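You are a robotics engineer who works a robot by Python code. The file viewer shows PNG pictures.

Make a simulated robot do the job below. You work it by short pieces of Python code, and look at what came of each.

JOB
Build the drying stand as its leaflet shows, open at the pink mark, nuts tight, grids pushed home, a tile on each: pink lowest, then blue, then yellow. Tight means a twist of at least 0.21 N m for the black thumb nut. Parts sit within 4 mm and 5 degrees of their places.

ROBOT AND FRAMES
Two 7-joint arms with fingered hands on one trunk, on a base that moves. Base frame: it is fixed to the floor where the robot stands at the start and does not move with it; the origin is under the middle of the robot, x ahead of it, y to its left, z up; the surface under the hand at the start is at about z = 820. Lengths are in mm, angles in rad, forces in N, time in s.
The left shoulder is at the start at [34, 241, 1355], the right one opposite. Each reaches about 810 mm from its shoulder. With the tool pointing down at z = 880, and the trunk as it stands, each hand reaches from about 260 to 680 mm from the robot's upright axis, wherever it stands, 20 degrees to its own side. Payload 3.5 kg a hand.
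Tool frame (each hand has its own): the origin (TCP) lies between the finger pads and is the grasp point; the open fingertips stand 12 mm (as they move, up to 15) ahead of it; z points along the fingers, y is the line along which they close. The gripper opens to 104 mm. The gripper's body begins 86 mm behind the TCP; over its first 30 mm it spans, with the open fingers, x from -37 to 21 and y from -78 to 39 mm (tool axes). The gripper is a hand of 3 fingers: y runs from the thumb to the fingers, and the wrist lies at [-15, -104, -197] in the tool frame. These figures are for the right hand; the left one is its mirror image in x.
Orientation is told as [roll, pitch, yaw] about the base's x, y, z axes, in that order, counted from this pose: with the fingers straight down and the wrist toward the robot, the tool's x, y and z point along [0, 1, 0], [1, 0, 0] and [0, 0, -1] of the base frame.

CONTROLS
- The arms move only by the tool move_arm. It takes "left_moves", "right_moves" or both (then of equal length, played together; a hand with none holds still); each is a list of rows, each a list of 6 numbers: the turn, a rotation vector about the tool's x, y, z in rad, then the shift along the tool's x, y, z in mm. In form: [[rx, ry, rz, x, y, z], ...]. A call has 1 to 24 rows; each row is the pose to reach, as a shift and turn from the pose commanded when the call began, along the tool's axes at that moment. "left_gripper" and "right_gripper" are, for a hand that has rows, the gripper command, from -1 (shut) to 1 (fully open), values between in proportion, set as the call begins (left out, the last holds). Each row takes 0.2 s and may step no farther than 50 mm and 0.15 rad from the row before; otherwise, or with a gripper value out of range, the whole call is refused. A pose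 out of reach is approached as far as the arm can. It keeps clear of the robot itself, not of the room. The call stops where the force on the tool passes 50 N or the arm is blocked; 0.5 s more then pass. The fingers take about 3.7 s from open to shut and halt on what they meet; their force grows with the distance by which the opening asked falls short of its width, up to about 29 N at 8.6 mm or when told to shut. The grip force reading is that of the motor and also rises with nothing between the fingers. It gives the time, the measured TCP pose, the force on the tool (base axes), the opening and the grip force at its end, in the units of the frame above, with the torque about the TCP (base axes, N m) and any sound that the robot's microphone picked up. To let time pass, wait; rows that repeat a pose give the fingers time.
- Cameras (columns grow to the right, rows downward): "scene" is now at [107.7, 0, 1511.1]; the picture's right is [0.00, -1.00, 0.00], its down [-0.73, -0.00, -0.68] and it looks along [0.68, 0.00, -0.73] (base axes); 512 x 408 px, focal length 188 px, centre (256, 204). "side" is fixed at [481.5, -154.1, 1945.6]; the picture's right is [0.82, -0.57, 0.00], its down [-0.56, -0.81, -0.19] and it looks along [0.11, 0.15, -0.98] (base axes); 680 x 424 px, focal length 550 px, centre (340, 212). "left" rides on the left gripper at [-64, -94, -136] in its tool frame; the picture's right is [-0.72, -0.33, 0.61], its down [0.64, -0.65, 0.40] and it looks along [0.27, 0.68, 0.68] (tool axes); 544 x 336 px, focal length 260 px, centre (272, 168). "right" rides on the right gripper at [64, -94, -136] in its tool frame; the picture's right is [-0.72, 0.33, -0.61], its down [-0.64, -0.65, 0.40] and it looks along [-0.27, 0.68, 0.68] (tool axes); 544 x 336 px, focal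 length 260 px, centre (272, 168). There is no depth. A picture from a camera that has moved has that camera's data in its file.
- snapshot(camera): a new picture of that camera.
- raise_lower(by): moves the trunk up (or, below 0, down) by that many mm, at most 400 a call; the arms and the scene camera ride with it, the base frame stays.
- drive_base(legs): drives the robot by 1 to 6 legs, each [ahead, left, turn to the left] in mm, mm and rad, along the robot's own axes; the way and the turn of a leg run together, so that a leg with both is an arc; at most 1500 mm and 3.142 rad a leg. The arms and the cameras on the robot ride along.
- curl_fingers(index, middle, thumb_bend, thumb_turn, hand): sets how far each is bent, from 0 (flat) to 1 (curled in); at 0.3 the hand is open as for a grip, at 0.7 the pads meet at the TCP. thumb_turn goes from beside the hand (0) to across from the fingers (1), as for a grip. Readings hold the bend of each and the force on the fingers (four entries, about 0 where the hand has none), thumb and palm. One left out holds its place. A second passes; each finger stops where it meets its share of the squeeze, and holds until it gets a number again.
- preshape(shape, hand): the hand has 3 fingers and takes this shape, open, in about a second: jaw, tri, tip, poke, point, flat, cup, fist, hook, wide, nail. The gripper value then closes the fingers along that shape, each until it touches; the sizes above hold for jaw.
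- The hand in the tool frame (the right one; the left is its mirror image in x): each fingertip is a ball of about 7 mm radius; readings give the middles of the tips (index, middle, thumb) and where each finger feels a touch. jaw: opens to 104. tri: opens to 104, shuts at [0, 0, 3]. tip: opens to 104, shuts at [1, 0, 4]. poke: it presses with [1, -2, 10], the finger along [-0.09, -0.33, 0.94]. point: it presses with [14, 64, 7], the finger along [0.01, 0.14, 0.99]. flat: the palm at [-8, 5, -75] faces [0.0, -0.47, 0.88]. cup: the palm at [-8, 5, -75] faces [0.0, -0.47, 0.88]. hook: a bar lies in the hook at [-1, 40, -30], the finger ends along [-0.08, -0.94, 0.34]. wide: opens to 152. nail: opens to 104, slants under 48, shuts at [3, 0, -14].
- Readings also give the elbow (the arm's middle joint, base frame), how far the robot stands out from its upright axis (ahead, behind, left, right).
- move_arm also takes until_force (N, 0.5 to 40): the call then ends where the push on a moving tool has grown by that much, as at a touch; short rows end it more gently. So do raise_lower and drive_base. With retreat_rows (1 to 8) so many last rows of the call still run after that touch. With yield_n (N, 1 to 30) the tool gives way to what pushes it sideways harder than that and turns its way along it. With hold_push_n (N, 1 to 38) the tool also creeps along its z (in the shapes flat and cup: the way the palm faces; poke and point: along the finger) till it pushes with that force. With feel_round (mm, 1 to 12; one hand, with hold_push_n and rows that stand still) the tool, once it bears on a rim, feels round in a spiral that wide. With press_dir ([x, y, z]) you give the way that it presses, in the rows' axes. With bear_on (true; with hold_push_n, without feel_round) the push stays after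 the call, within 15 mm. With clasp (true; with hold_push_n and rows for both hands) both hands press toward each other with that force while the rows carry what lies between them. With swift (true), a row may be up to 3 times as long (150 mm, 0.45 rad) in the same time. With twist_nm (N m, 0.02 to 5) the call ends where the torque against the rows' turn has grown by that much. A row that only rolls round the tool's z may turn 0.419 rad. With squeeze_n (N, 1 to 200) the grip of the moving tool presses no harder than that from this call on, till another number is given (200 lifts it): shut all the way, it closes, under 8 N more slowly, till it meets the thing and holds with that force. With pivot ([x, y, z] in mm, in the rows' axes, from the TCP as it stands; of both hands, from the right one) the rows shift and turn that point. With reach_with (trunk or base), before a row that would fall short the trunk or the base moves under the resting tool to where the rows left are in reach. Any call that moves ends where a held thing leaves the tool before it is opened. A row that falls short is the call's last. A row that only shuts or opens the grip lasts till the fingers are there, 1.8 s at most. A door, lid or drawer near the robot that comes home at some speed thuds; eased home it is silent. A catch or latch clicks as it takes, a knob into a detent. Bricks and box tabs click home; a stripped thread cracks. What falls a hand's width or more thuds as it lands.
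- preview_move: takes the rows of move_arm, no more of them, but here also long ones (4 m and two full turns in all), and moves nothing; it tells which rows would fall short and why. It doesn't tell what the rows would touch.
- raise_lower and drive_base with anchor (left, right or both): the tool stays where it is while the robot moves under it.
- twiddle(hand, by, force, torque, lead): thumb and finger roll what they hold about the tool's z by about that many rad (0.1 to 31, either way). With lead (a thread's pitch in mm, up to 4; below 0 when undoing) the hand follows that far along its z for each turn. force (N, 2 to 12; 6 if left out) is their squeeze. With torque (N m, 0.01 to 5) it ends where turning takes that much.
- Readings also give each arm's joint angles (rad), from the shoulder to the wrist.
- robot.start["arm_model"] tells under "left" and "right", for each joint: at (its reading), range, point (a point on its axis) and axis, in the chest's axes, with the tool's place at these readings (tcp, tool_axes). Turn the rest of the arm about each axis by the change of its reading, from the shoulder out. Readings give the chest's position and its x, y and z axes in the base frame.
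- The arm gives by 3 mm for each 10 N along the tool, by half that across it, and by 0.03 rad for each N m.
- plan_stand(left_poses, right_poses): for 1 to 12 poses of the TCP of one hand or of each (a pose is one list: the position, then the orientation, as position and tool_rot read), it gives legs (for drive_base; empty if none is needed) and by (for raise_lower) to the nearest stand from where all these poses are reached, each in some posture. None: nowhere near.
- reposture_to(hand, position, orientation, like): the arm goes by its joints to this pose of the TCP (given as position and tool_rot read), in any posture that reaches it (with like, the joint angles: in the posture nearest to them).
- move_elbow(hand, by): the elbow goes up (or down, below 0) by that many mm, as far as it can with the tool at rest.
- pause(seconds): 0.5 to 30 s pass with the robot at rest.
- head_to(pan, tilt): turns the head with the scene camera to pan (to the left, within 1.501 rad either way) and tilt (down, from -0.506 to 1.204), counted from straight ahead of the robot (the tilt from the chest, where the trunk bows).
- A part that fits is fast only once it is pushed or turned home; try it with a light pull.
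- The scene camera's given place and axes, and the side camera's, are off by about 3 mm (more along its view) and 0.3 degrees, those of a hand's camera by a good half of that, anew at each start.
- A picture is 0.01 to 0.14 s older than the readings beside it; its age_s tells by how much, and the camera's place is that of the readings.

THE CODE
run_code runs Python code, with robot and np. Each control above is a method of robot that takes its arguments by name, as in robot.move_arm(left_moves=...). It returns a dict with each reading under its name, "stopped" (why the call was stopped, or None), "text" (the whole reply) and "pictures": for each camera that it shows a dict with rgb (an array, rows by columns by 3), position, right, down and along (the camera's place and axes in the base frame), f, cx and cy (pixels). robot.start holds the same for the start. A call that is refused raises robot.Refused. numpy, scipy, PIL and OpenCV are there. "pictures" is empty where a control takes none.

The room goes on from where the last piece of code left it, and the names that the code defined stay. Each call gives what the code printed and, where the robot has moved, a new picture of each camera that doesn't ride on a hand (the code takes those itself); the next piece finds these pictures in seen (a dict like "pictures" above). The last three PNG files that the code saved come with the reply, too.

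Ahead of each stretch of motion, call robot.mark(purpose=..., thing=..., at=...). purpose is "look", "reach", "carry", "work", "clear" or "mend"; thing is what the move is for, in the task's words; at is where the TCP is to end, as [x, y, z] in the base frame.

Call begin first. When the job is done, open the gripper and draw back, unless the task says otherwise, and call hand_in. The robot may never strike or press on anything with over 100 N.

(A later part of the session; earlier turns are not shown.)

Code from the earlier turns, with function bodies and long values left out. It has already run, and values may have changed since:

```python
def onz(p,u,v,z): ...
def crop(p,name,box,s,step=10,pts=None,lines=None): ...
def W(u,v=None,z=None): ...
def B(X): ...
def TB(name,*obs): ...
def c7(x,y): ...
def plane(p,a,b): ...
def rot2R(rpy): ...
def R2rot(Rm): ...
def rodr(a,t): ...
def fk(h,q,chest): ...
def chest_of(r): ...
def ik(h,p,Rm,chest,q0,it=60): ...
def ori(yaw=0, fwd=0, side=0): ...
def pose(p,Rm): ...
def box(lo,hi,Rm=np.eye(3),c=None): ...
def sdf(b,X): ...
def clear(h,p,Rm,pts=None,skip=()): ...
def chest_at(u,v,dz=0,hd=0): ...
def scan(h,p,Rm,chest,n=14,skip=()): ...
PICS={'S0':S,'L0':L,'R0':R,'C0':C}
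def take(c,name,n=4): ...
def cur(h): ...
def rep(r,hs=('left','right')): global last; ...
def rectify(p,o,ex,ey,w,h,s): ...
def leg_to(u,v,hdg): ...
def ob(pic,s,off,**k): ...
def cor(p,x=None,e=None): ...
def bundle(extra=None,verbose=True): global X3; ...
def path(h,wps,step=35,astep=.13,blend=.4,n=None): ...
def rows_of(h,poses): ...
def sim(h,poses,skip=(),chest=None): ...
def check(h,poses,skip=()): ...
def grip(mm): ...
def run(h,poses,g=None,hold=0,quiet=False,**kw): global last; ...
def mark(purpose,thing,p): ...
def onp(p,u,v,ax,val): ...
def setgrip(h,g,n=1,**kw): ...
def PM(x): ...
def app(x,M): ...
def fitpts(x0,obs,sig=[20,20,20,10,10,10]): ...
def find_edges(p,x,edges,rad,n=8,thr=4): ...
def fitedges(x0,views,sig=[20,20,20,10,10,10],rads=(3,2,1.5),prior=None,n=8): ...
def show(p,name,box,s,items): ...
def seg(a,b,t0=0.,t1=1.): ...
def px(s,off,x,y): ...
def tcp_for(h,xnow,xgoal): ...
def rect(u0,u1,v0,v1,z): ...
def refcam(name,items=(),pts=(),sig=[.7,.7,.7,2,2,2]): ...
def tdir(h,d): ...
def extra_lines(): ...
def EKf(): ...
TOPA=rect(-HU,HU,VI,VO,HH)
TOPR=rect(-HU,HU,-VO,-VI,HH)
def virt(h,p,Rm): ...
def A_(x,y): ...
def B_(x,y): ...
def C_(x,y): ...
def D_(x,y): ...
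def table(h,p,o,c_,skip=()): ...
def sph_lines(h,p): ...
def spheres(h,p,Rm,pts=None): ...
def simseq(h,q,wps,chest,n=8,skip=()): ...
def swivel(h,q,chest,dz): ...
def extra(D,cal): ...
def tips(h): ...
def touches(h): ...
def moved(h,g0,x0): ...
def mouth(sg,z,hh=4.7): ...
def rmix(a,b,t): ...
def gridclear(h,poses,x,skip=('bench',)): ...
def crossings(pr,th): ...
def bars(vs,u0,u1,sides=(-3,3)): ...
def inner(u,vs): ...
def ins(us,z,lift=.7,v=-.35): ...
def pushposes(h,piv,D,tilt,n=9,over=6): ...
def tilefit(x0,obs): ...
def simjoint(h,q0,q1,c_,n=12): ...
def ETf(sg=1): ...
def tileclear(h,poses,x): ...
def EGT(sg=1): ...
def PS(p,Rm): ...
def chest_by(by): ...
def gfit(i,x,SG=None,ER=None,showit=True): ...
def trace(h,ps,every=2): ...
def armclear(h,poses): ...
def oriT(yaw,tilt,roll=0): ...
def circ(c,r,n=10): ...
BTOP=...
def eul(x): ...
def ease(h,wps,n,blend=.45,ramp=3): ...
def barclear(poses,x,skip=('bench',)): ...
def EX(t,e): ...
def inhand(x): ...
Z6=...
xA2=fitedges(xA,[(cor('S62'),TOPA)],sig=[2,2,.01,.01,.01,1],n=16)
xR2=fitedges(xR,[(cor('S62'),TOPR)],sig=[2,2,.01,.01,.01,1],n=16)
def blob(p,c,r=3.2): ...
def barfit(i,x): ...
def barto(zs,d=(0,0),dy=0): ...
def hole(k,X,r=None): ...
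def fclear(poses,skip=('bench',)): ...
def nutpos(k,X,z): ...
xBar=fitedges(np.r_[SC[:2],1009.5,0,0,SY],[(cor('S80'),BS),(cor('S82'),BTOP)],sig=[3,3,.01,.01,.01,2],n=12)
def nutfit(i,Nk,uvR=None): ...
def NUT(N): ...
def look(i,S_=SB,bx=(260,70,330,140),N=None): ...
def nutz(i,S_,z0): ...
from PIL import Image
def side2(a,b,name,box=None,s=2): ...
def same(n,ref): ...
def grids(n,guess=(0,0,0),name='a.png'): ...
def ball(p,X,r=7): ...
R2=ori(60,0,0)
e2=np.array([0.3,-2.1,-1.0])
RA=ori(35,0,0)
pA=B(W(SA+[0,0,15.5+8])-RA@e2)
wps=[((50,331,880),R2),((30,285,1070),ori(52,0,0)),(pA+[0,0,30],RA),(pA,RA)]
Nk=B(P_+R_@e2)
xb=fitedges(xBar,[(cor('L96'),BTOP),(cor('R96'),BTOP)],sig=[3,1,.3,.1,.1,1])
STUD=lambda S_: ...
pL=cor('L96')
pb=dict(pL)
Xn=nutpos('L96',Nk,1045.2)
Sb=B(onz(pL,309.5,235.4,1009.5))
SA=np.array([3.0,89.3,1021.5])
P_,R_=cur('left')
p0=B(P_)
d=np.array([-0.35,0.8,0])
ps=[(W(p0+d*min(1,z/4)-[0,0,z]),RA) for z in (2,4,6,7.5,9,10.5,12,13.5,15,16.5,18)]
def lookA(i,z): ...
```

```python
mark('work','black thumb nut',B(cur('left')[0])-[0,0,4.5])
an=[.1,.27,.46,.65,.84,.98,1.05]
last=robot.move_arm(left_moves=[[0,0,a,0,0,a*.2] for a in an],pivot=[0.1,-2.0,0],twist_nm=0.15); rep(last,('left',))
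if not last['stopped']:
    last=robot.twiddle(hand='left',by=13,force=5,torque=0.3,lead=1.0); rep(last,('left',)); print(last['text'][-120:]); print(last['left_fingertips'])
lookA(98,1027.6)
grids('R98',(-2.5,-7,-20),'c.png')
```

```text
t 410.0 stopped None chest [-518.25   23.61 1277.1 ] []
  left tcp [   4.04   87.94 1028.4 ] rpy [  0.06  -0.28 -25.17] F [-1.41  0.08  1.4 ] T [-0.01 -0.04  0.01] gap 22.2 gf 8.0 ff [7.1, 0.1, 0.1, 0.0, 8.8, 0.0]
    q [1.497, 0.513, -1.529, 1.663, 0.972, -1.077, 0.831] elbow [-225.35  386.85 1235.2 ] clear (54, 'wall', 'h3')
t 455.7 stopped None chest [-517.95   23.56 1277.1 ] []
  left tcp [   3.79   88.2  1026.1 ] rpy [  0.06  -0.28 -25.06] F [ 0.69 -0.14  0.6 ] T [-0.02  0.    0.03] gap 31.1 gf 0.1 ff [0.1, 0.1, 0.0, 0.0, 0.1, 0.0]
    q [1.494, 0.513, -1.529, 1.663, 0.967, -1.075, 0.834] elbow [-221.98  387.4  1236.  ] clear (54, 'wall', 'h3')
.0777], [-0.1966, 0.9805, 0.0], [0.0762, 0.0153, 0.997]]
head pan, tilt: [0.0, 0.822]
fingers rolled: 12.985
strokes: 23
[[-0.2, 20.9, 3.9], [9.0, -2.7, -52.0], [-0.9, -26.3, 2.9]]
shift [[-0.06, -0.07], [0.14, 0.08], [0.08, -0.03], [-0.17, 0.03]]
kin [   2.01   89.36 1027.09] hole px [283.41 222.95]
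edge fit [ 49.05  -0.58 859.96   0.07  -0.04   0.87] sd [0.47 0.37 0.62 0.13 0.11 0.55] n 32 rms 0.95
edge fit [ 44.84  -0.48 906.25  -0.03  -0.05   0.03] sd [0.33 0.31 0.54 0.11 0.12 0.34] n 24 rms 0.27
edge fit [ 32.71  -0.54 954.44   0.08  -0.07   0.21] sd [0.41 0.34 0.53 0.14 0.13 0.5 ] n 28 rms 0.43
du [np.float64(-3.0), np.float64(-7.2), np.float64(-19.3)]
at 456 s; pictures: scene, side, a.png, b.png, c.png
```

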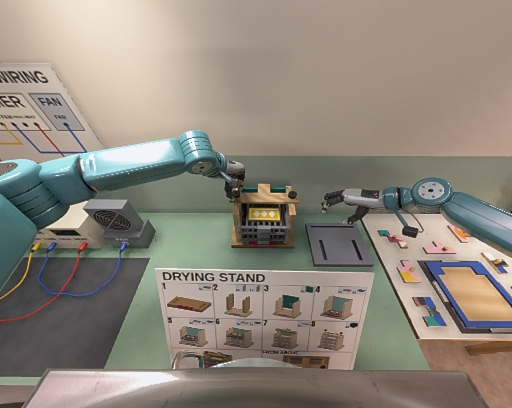

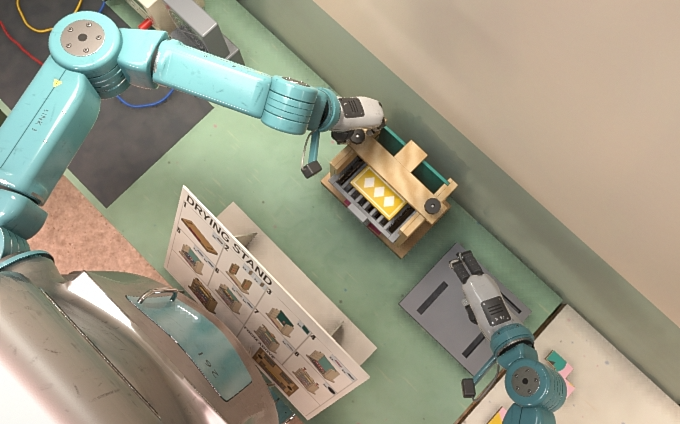

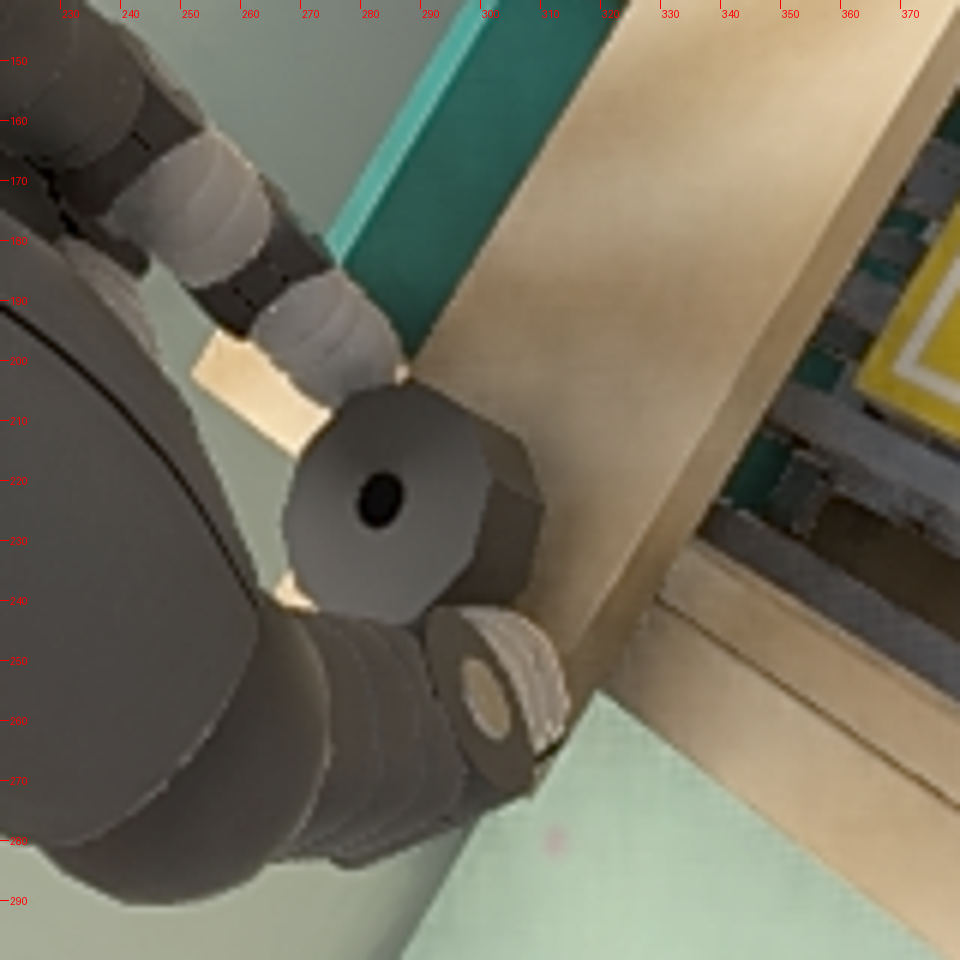

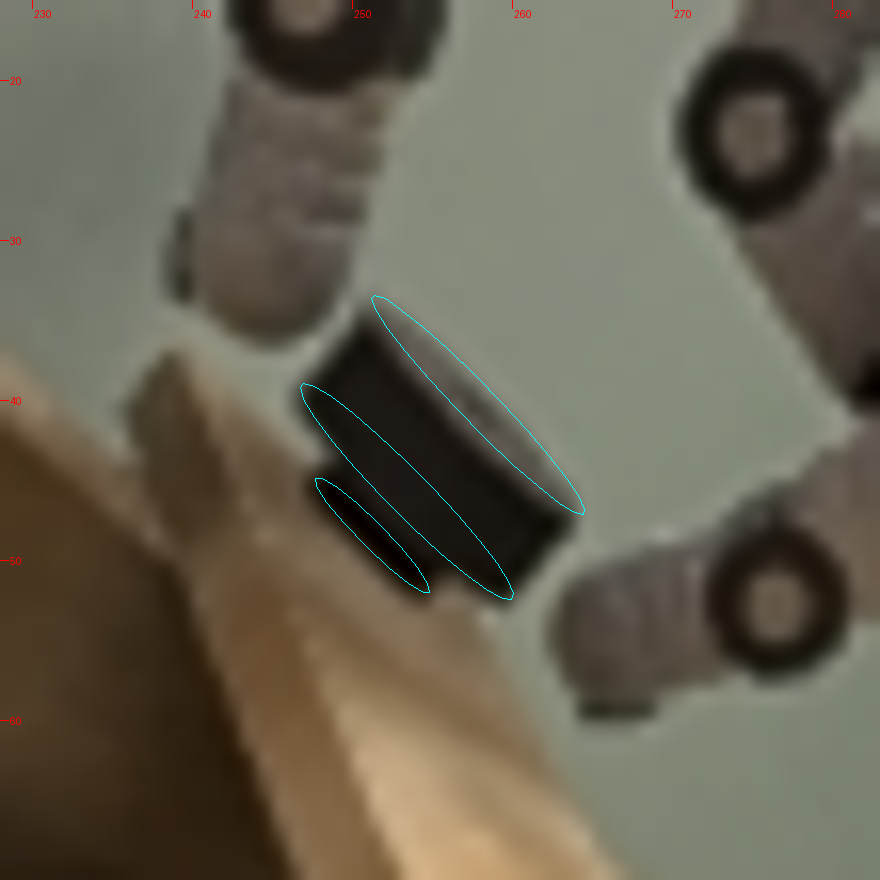

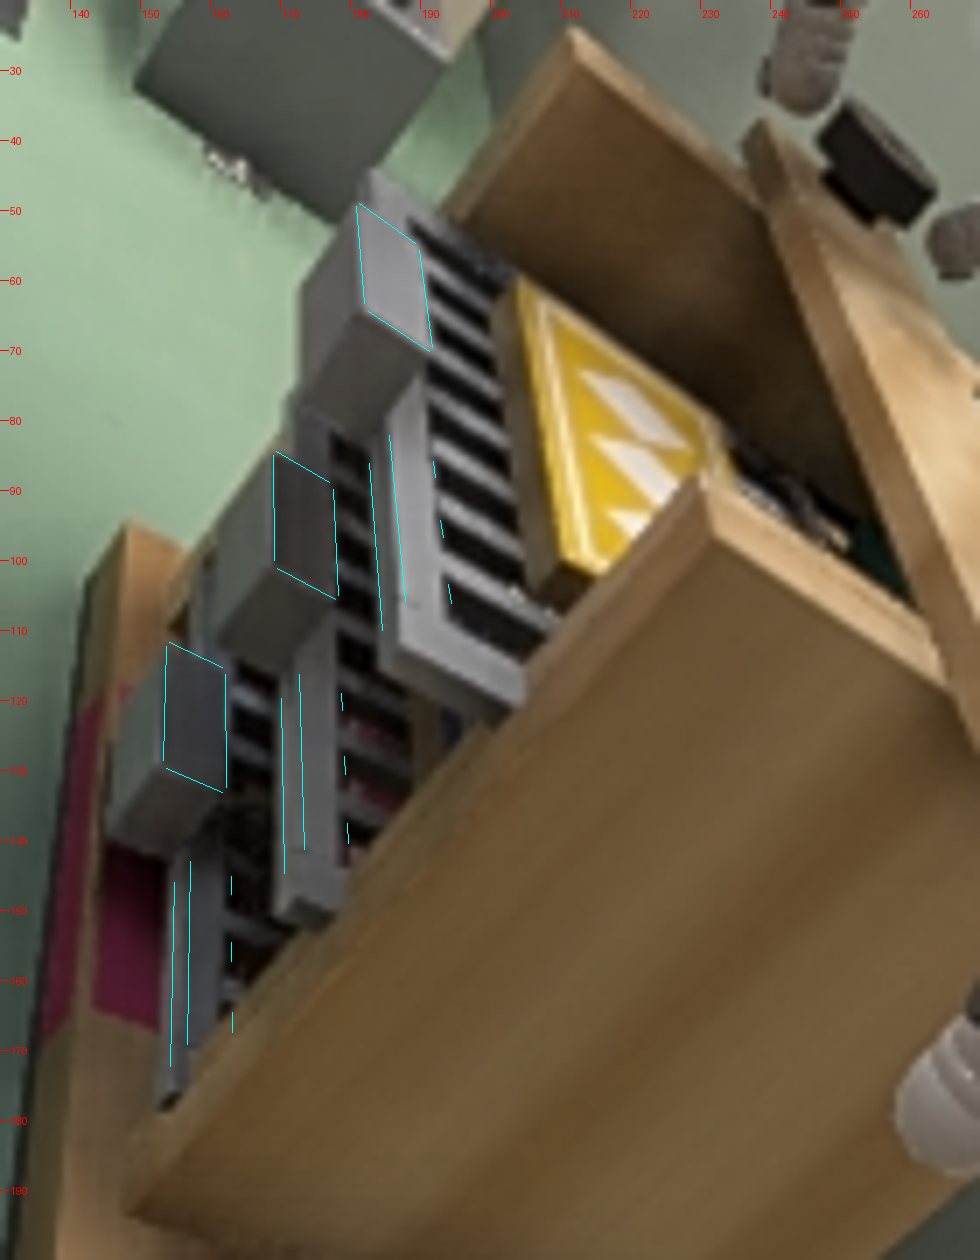

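```python
last=robot.twiddle(hand='left',by=10,force=5,torque=0.3,lead=1.1); rep(last,('left',)); print(last['text'][-120:]); print(last['left_fingertips'])
lookA(99,1025.2)
grids('R99',(-2.5,-7,-20),'c.png')
```

```text
t 517.4 stopped it turns too hard, or the strokes slip, at about 0.05 N m chest [-518.9    23.44 1275.4 ] []
  left tcp [   0.82   72.27 1034.7 ] rpy [-0.89 -0.65 -2.21] F [-0.29 -0.45  0.5 ] T [0.01 0.04 0.02] gap 45.4 gf 0.0 ff [0.1, 0.0, 0.0, 0.1, 0.0, 0.0]
    q [1.44, 0.38, -1.449, 1.672, 0.763, -1.405, 1.271] elbow [-211.39  349.4  1217.8 ] clear (60, 'wall', 'h3')
 tilt: [0.0, 0.822]
fingers rolled: 5.917
strokes: 10
stopped: it turns too hard, or the strokes slip, at about 0.05 N m
[[0.5, 29.8, 2.8], [8.2, -3.5, -48.7], [0.3, -29.7, 2.4]]
shift [[-0.06, -0.18], [0.17, 0.1], [-0.12, 0.09], [-0.22, 0.09]]
kin [  -1.28   72.67 1035.67] hole px [288.49 234.02]
edge fit [ 49.03  -0.55 860.22   0.08  -0.02   0.74] sd [0.47 0.35 0.49 0.15 0.1  0.46] n 30 rms 0.75
edge fit [ 46.46  -0.45 906.    -0.05  -0.05  -0.05] sd [0.34 0.31 0.53 0.12 0.12 0.31] n 27 rms 0.54
edge fit [ 30.94  -0.49 955.08   0.04  -0.04   0.1 ] sd [0.52 0.32 0.49 0.11 0.11 0.42] n 15 rms 0.97
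du [np.float64(-3.0), np.float64(-5.5), np.float64(-21.1)]
at 517 s; pictures: scene, side, a.png, b.png, c.png
```

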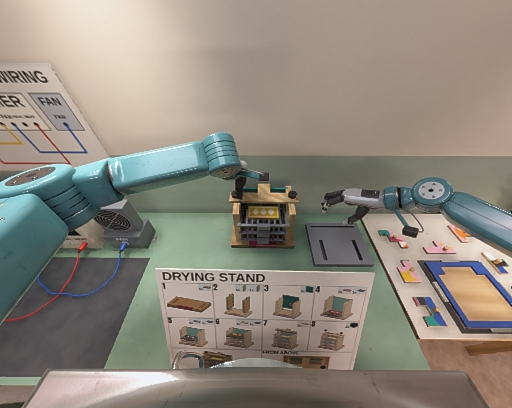

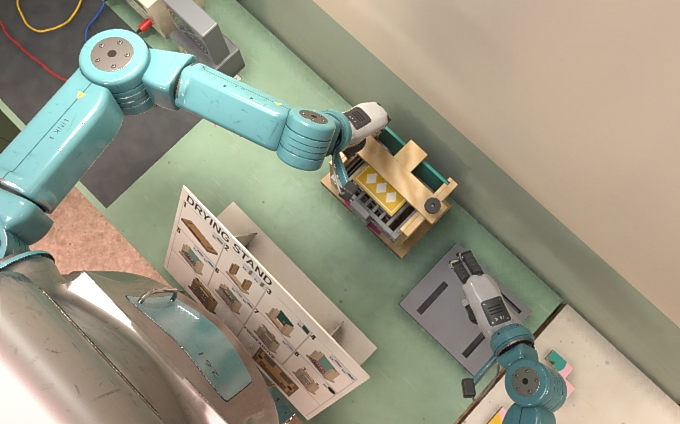

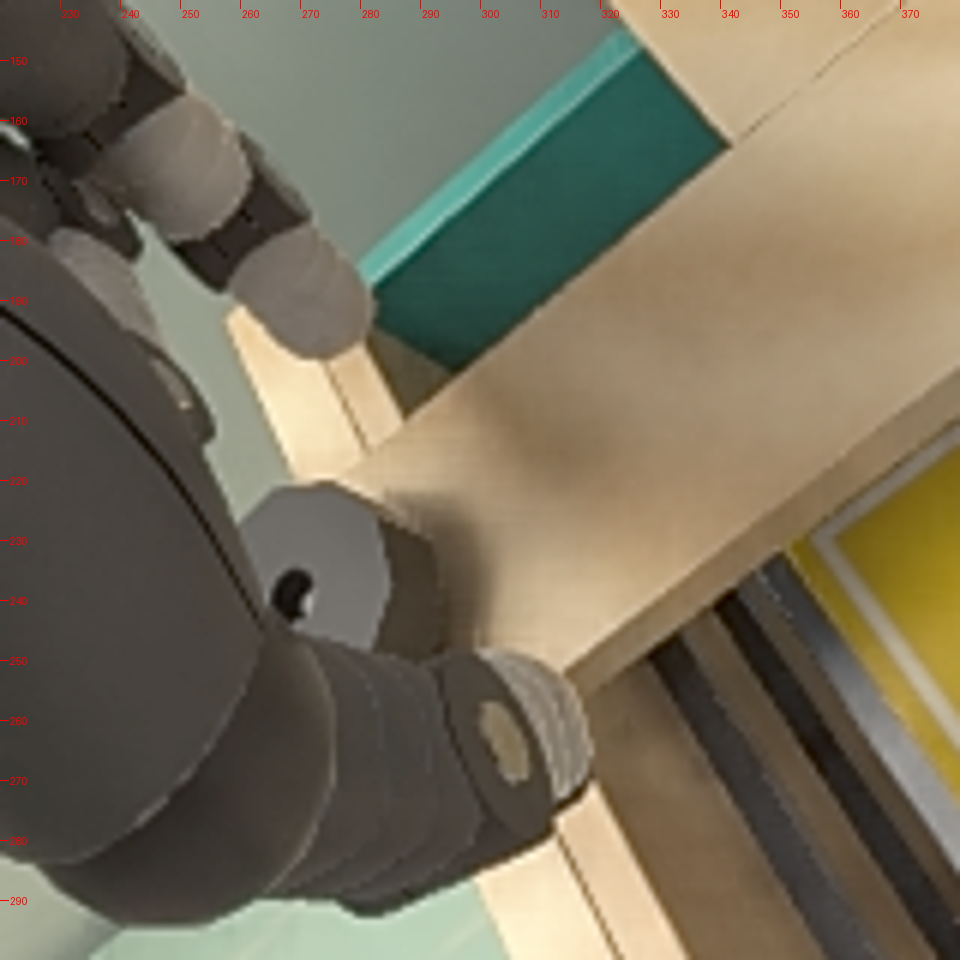

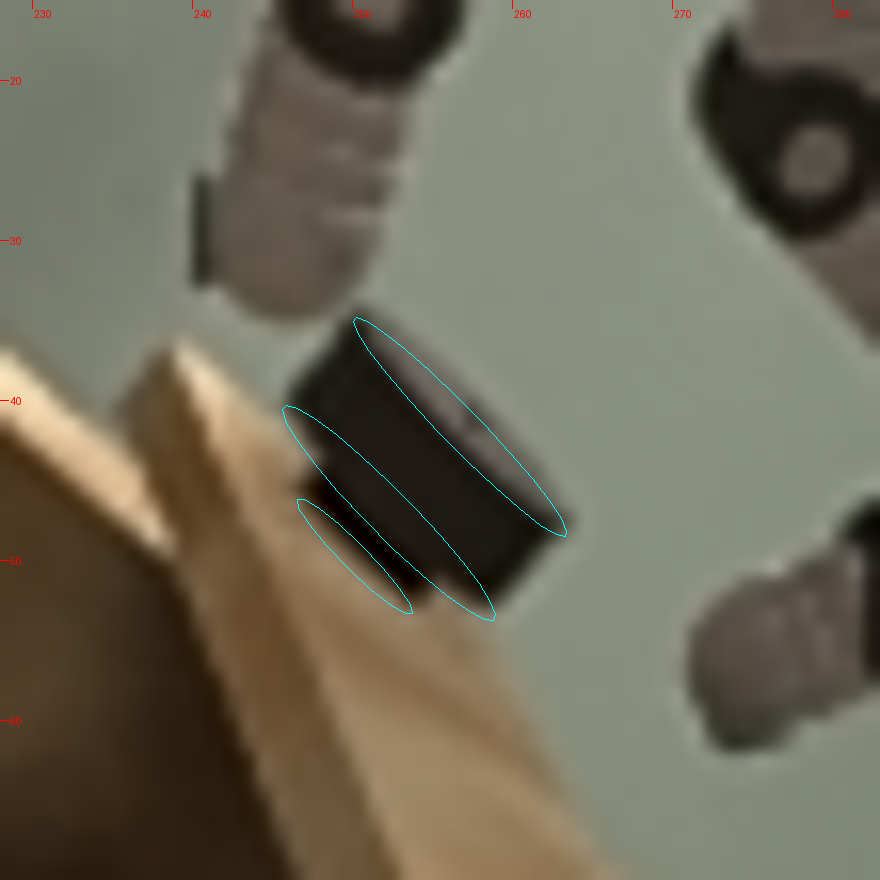

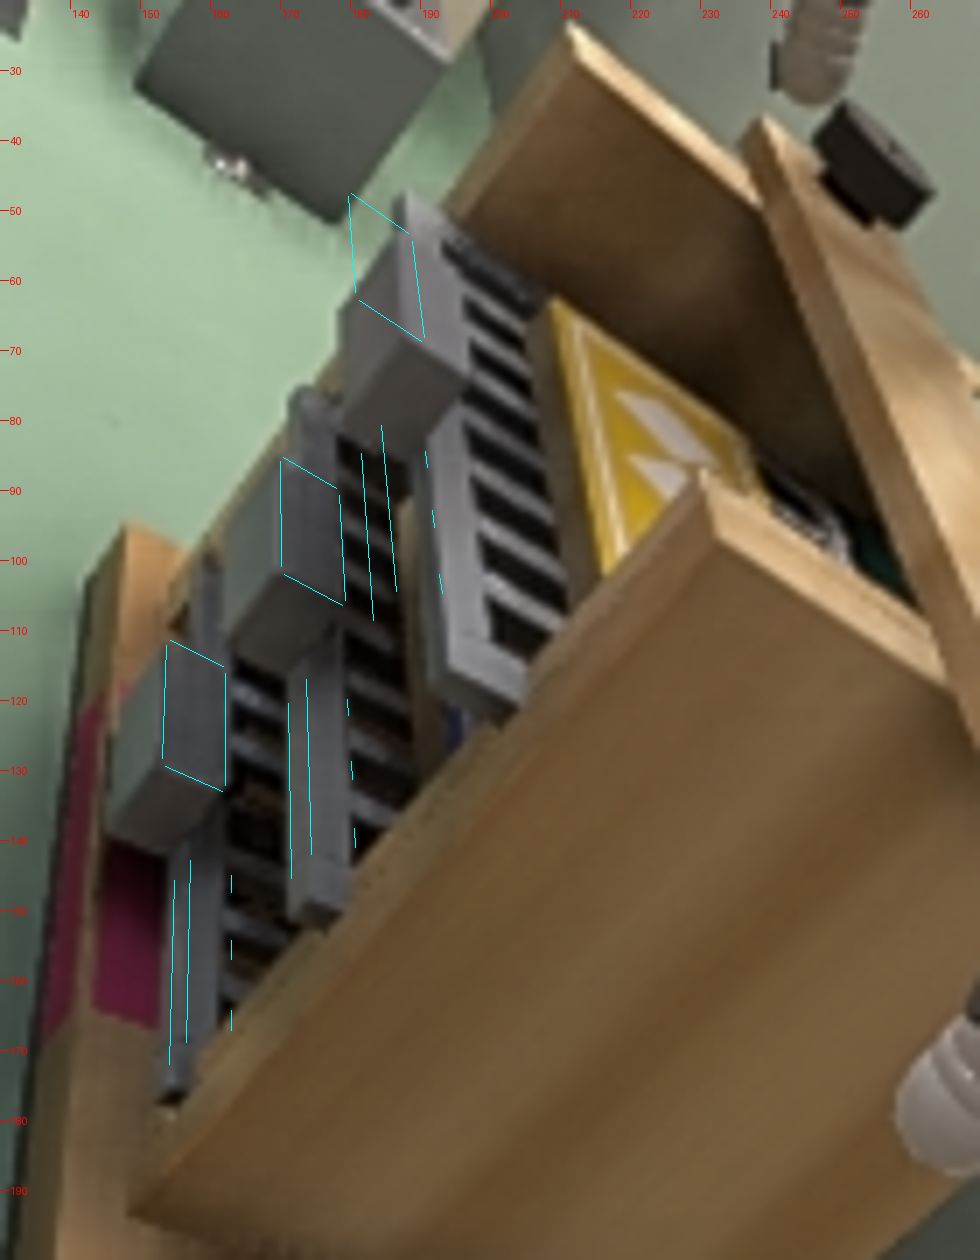

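```python
print(last['text'])
take('left','L99',12); take('scene','S99',8); take('side','D99',8)
refcam('L99',[(xA2,TOPA)],sig=[1.5,1.5,1.5,2,2,2])
xb=fitedges(xb*[1,1,1,0,0,1],[(cor('L99'),BTOP),(cor('R99'),BTOP)],sig=[3,2,1,.5,.5,1])
pL=cor('L99'); pb=dict(pL); pb['rgb']=np.clip((pL['rgb']/255.)**.8*255,0,255).astype(np.uint8)
Xn=TB('nutA',(pL,268.7,238.9),(cor('R99'),257.4,41.2))
show(pb,'a.png',(240,170,360,290),8,[(Z6,NUT(Xn)),(xb,BTOP),(xA2,TOPA)])
show(pL,'b.png',(150,0,544,336),3,[(xb,BTOP),(xA2,TOPA),(xR2,TOPR)])
ims=[Image.fromarray(PICS[k]['rgb']).crop((200,15,275,70)).resize((750,550),Image.BICUBIC) for k in('R80','R96','R98','R99')]
o=Image.new('RGB',(1500,1100))
for i,im in enumerate(ims): o.paste(im,(750*(i%2),550*(i//2)))
o.save('c.png')
```

```text
time: 517.4
left_position: [685.4, 70.5, 1034.7]
left_tool_rot: [-0.015, -0.012, 0.158]
left_contact_force: [-0.2, -0.5, 0.5]
left_torque: [0.0, 0.04, 0.02]
left_finger_gap: 45.4
left_grasp_force: 0.0
left_shape: tip
left_bend: [0.53, 0.93, 0.52, 1.0]
left_finger forces: [0.1, 0.0, 0.0, 0.1, 0.0, 0.0]
left_fingertips: [[0.5, 29.8, 2.8], [8.2, -3.5, -48.7], [0.3, -29.7, 2.4]]
left_joint angles: [1.44, 0.38, -1.449, 1.672, 0.763, -1.405, 1.271]
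left_elbow: [423.2, 300.9, 1217.8]
right_position: [687.1, -223.7, 988.9]
right_tool_rot: [0.0, -0.354, 1.275]
right_contact_force: [-0.2, 0.0, 0.7]
right_torque: [-0.03, -0.03, -0.01]
right_finger_gap: 55.6
right_grasp_force: 0.0
right_shape: jaw
right_bend: [0.49, 0.49, 0.49, 1.0]
right_finger forces: [0.0, 0.0, 0.0, 0.0, 0.0, 0.0]
right_fingertips: [[6.4, 33.7, 4.5], [-10.9, 35.5, 3.6], [1.2, -36.4, 3.0]]
right_joint angles: [0.864, 1.107, -0.984, 1.674, 2.026, -0.726, -0.998]
right_elbow: [422.2, -539.5, 1172.9]
trunk travel left (down, up): [-371.0, 383.0]
robot x, y, heading: [159.6, -84.4, 0.195]
stands out: [599.0, 240.0, 388.0, 570.0]
chest position: [185.2, -78.8, 1275.4]
chest axes: [[0.9775, 0.1961, -0.0781], [-0.1967, 0.9805, -0.0001], [0.0765, 0.0154, 0.9969]]
head pan, tilt: [0.0, 0.822]
fingers rolled: 5.917
strokes: 10
stopped: it turns too hard, or the strokes slip, at about 0.05 N m
cam L99 [ 0.43  1.86 -0.02 -0.46  0.43  0.18] n 11 rms 0.52
edge fit [   2.8    -0.51 1009.74    0.21   -0.59   -0.56] sd [0.12 0.11 0.14 0.11 0.14 0.11] n 99 rms 0.63
nutA [   3.15   89.43 1026.32] [array([-0.,  0.]), array([-0., -0.])]
at 517 s; pictures: a.png, b.png, c.png
```

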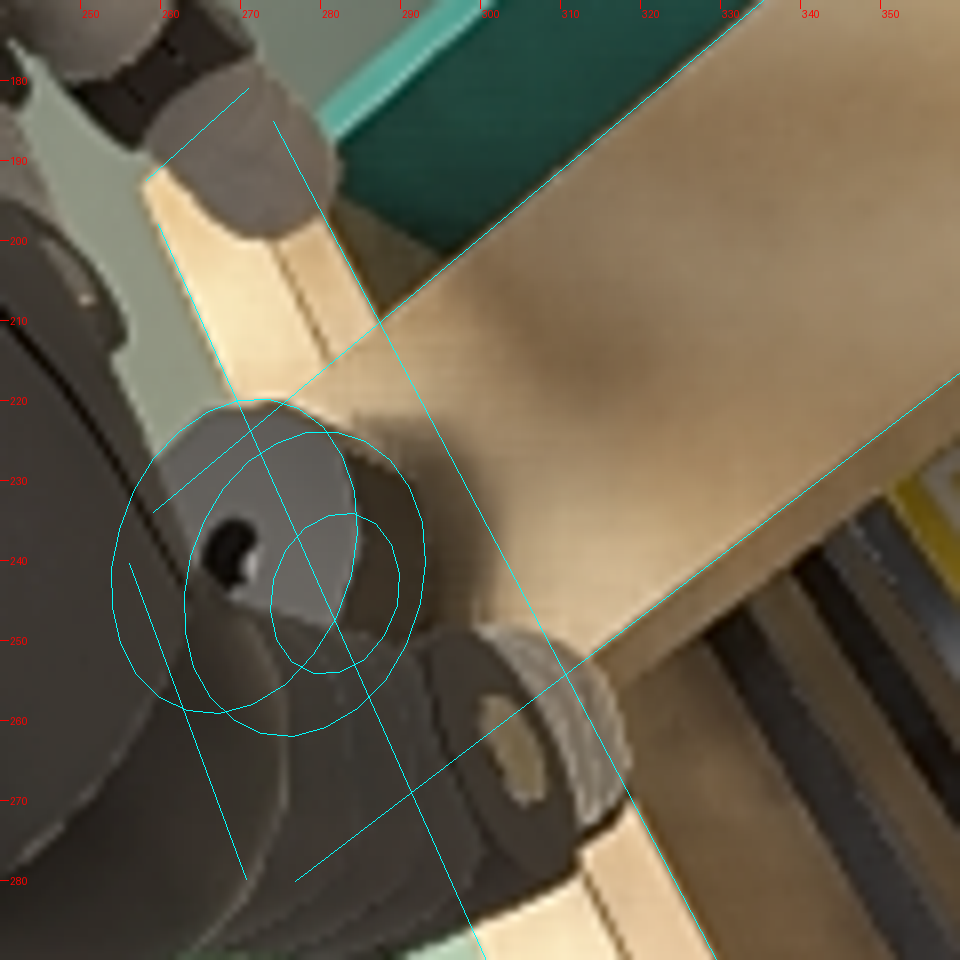

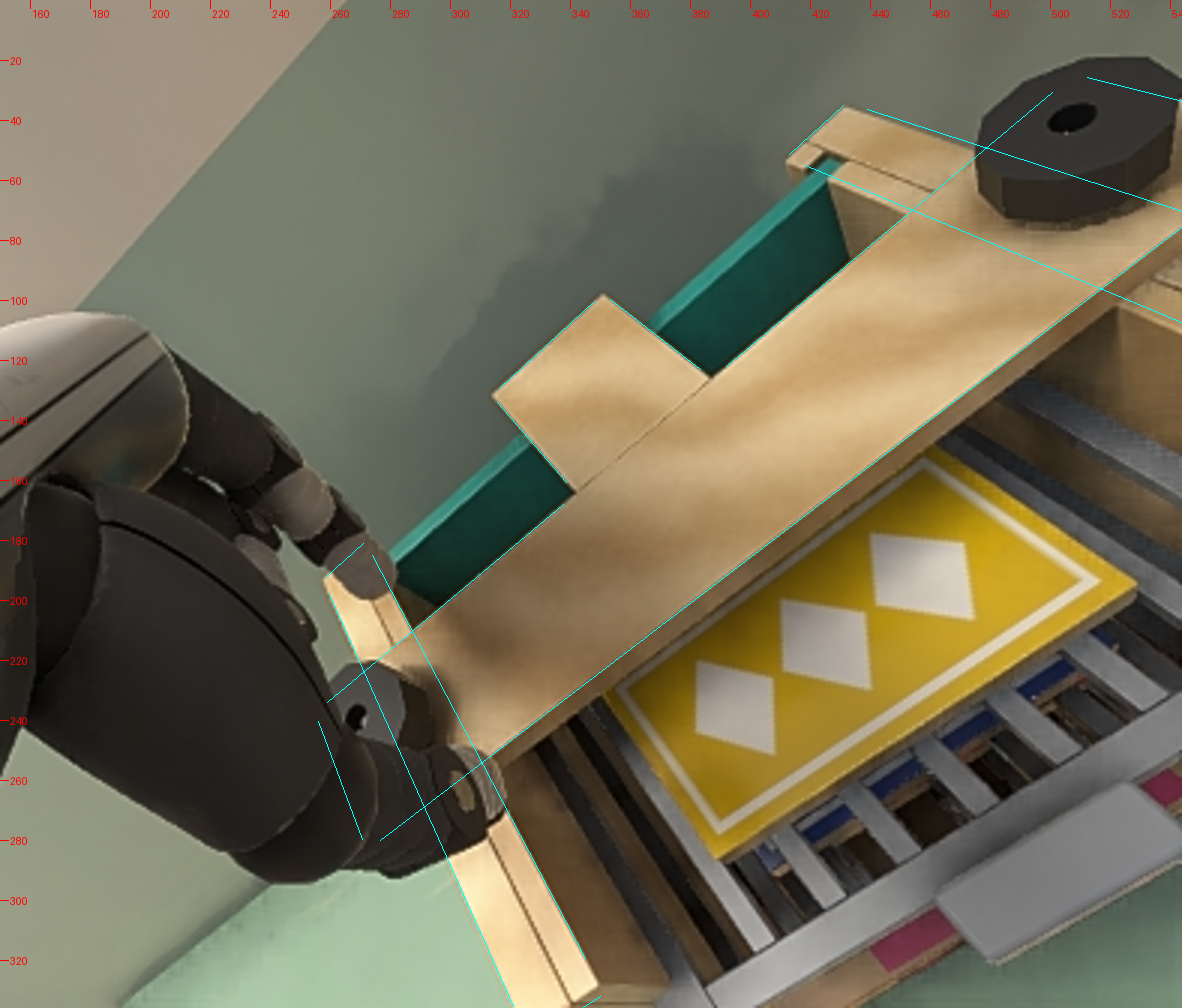

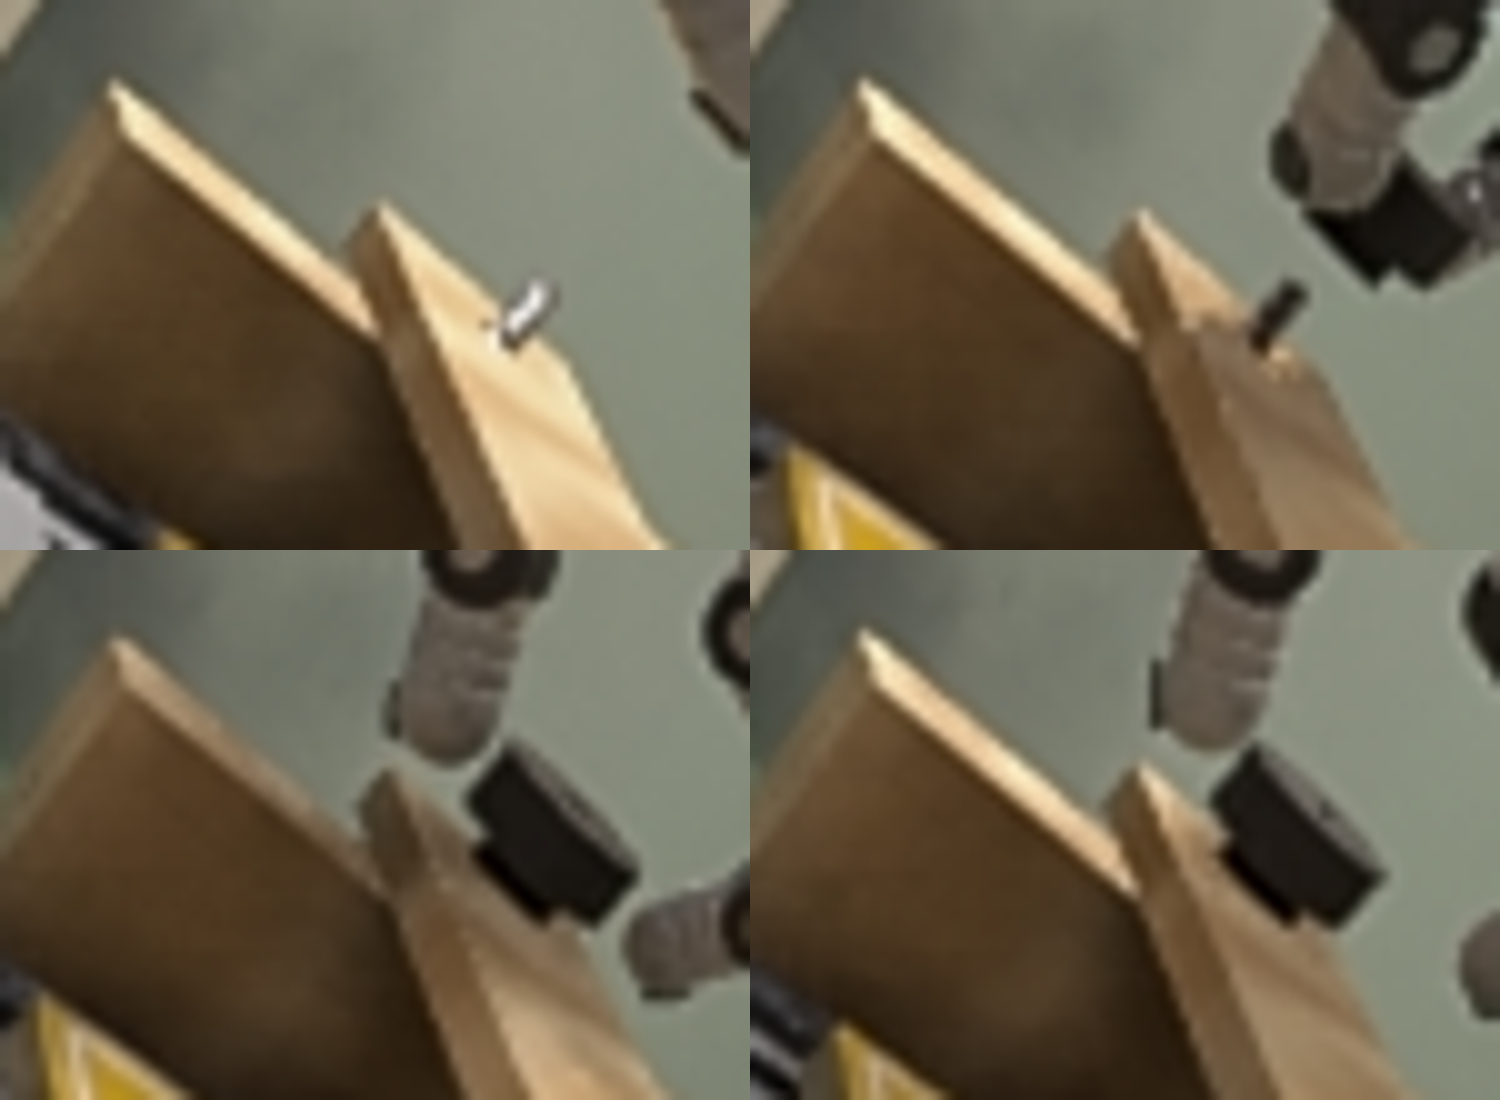

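```python
TB('nutB',(pL,507.3,39.3),(cor('R99'),294.2,108.4))
NA=Xn.copy()
RA=ori(10,0,0)
mark('mend','black thumb nut',NA-[0,0,2])
ps=ease('left',[((1,75,1044),ori(0,0,0)),((3,88.5,1047),RA)],5); check('left',ps,skip=('studA','bar'))
run('left',ps)
last=robot.preshape(shape='tri',hand='left'); rep(last,('left',)); print(last['left_fingertips'])
```

```text
nutB [   2.52  -89.42 1026.03] [array([ 0. , -0.1]), array([-0., -0.])]
left rows 5 worst (59, 'wall', 'h3', 1) ikerr 0.1 q [ 1.47  0.35 -1.43  1.65  0.77 -1.57  1.42] elbow [-210.83  342.46 1224.96]
preview: every row is in reach
left fingertips at the last pose, as now bent (base frame): [[712.0, 96.0, 1043.0], [678.0, 91.0, 1094.0], [656.0, 75.0, 1043.0]]
t 518.6 stopped None chest [-518.82   23.32 1275.4 ] []
  left tcp [   2.9    88.88 1047.1 ] rpy [0.11 0.02 9.49] F [-0.41 -0.02  0.8 ] T [-0.02 -0.02 -0.02] gap 45.4 gf 0.1 ff [0.0, 0.0, 0.0, 0.0, 0.0, 0.1]
    q [1.459, 0.353, -1.426, 1.649, 0.757, -1.566, 1.41] elbow [-211.61  341.09 1225.  ] clear (59, 'wall', 'h3')
t 519.5 stopped None chest [-518.9    23.44 1275.4 ] []
  left tcp [   2.78   88.81 1047.  ] rpy [0.11 0.02 9.49] F [ 0.71 -0.04 -0.4 ] T [ 0.01 -0.   -0.02] gap 94.5 gf 0.0 ff [0.0, 0.0, 0.0, 0.1, 0.0, 0.0]
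    q [1.459, 0.353, -1.426, 1.649, 0.759, -1.566, 1.41] elbow [-211.61  341.09 1225.  ] clear (59, 'wall', 'h3')
[[-8.5, 57.2, 2.9], [9.3, 52.1, 4.2], [-0.1, -58.5, 1.2]]
at 520 s; pictures: scene, side
```

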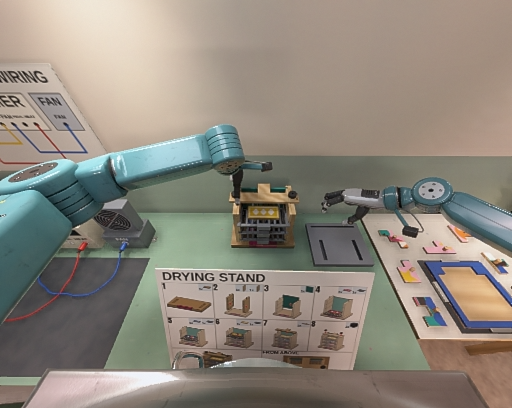

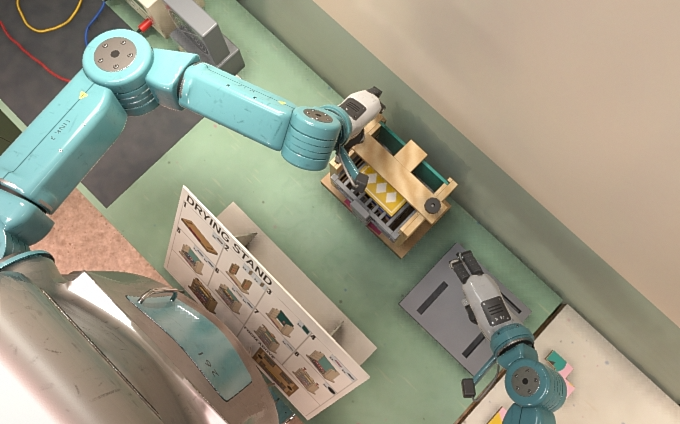

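```python
eT=np.array([0.2,0.4,-1.9]); pT=B(W(NA)-RA@eT); print(pT)
ps=ease('left',[(pT,RA)],9)
run('left',ps,g=grip(36))
print(last['left_fingertips'])
def nut_in_tool(n,ztool):
    # nominal camera-in-tool geometry with the calibration
    p=dict(PICS[n]); 
    o=hole(n,NA); P_,R_=PICS[n]['tcp']
    return R_.T@(onz(o[0],o[1],o[2],P_[2]-ztool)-P_), np.round(o[1:],2)
lookA(100,1026.3); print(nut_in_tool('L100',-1.9))
T_=tips('left'); pR=cor('R100'); crop(pR,'c.png',(228,15,283,70),16,10,lines=sum([ball(pR,t) for t in T_],[]))
```

```text
[   2.79   89.17 1024.42]
t 524.9 stopped None chest [-518.9    23.44 1275.4 ] []
  left tcp [   2.2   87.9 1024.1] rpy [0.06 0.01 9.89] F [-0.39 -0.43  0.2 ] T [ 0.01 -0.   -0.02] gap 37.3 gf 0.0 ff [0.1, 0.0, 0.0, 0.0, 0.1, 0.0]
    q [1.417, 0.349, -1.447, 1.635, 0.716, -1.538, 1.429] elbow [-213.18  342.93 1210.5 ] clear (59, 'wall', 'h3')
[[-8.3, 25.3, 3.7], [9.1, 25.6, 4.7], [-0.2, -26.1, 3.2]]
shift [[-0.06, -0.02], [0.15, 0.13], [-0.11, 0.12], [-0.18, 0.06]]
kin [   0.08   87.84 1025.1 ] hole px [277.38 221.55]
(array([ 1.57,  0.84, -1.9 ]), array([277.38, 221.55]))
at 525 s; pictures: scene, side, a.png, b.png, c.png
```

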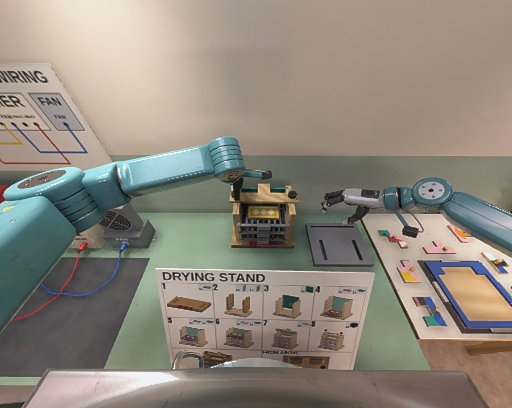

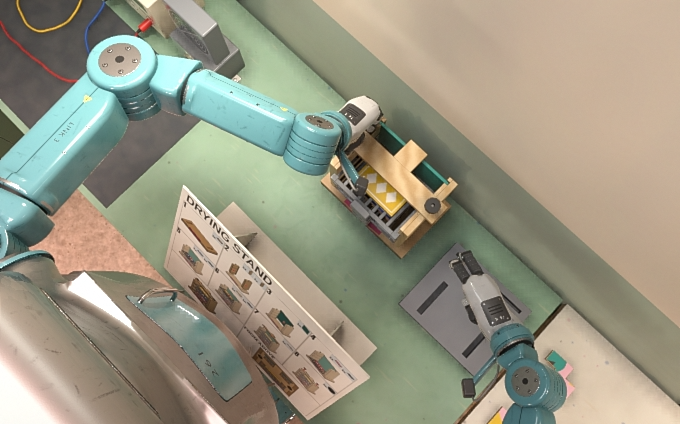

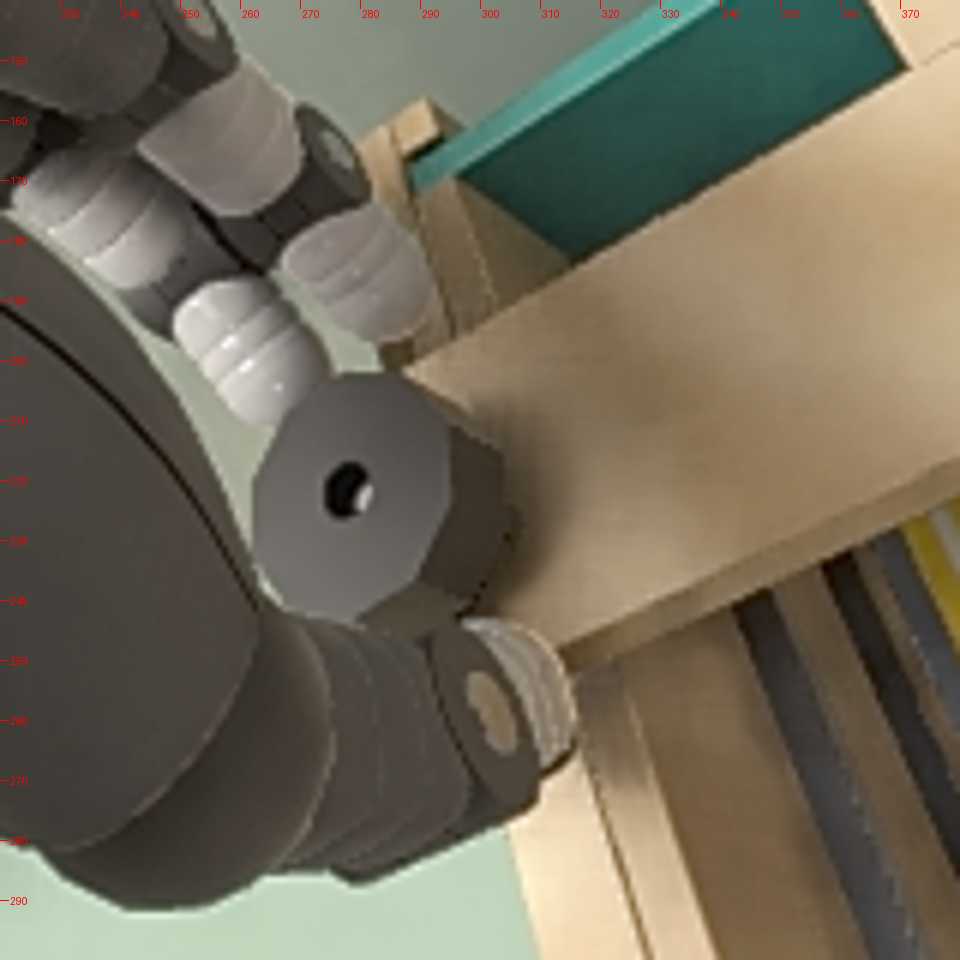

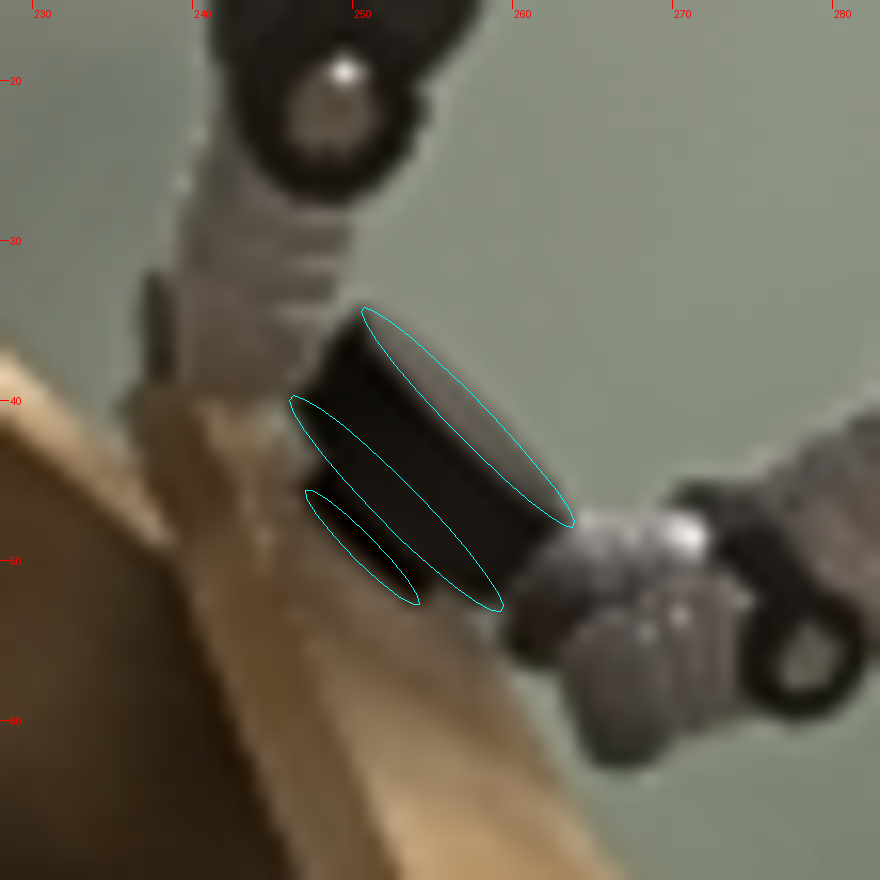

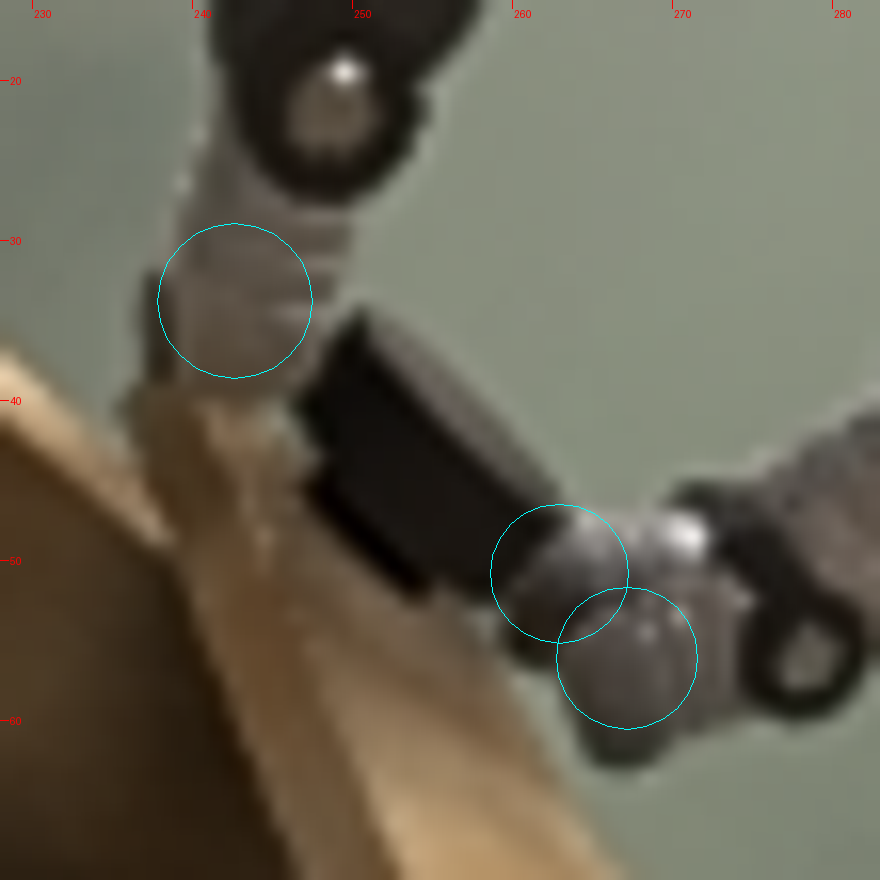

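```python
last=robot.move_arm(left_moves=[[0,0,0,1.7,-0.6,-0.7]]*5,left_gripper=-1,squeeze_n=25); rep(last,('left',)); print(last['left_fingertips'],touches('left'),last.get('left_mean force'))
lookA(101,1026.3)
```

```text
t 526.4 stopped None chest [-518.72   23.3  1275.4 ] []
  left tcp [   3.37   88.69 1024.1 ] rpy [0.06 0.01 9.89] F [ 1.41 -0.59  0.5 ] T [ 0.03  0.   -0.02] gap 20.7 gf 17.9 ff [6.6, 8.9, 0.0, 0.1, 13.7, 0.0]
    q [1.419, 0.354, -1.445, 1.642, 0.717, -1.539, 1.429] elbow [-215.12  342.4  1211.8 ] clear (58, 'wall', 'h3')
[[-8.9, 15.1, 3.3], [8.8, 16.4, 4.1], [0.0, -19.4, 1.8]] [array([  14.7,   84.1, 1020.3]), array([  13.4,   98.7, 1019.4]), array([ -10.2,   87.6, 1022. ])] [1.05, 0.12, -0.08]
shift [[-0.02, 0.02], [-0.02, -0.01], [-0.13, -0.14], [-0.19, 0.08]]
kin [   1.25   88.62 1025.1 ] hole px [280.02 221.16]
at 526 s; pictures: scene, side, a.png, b.png
```

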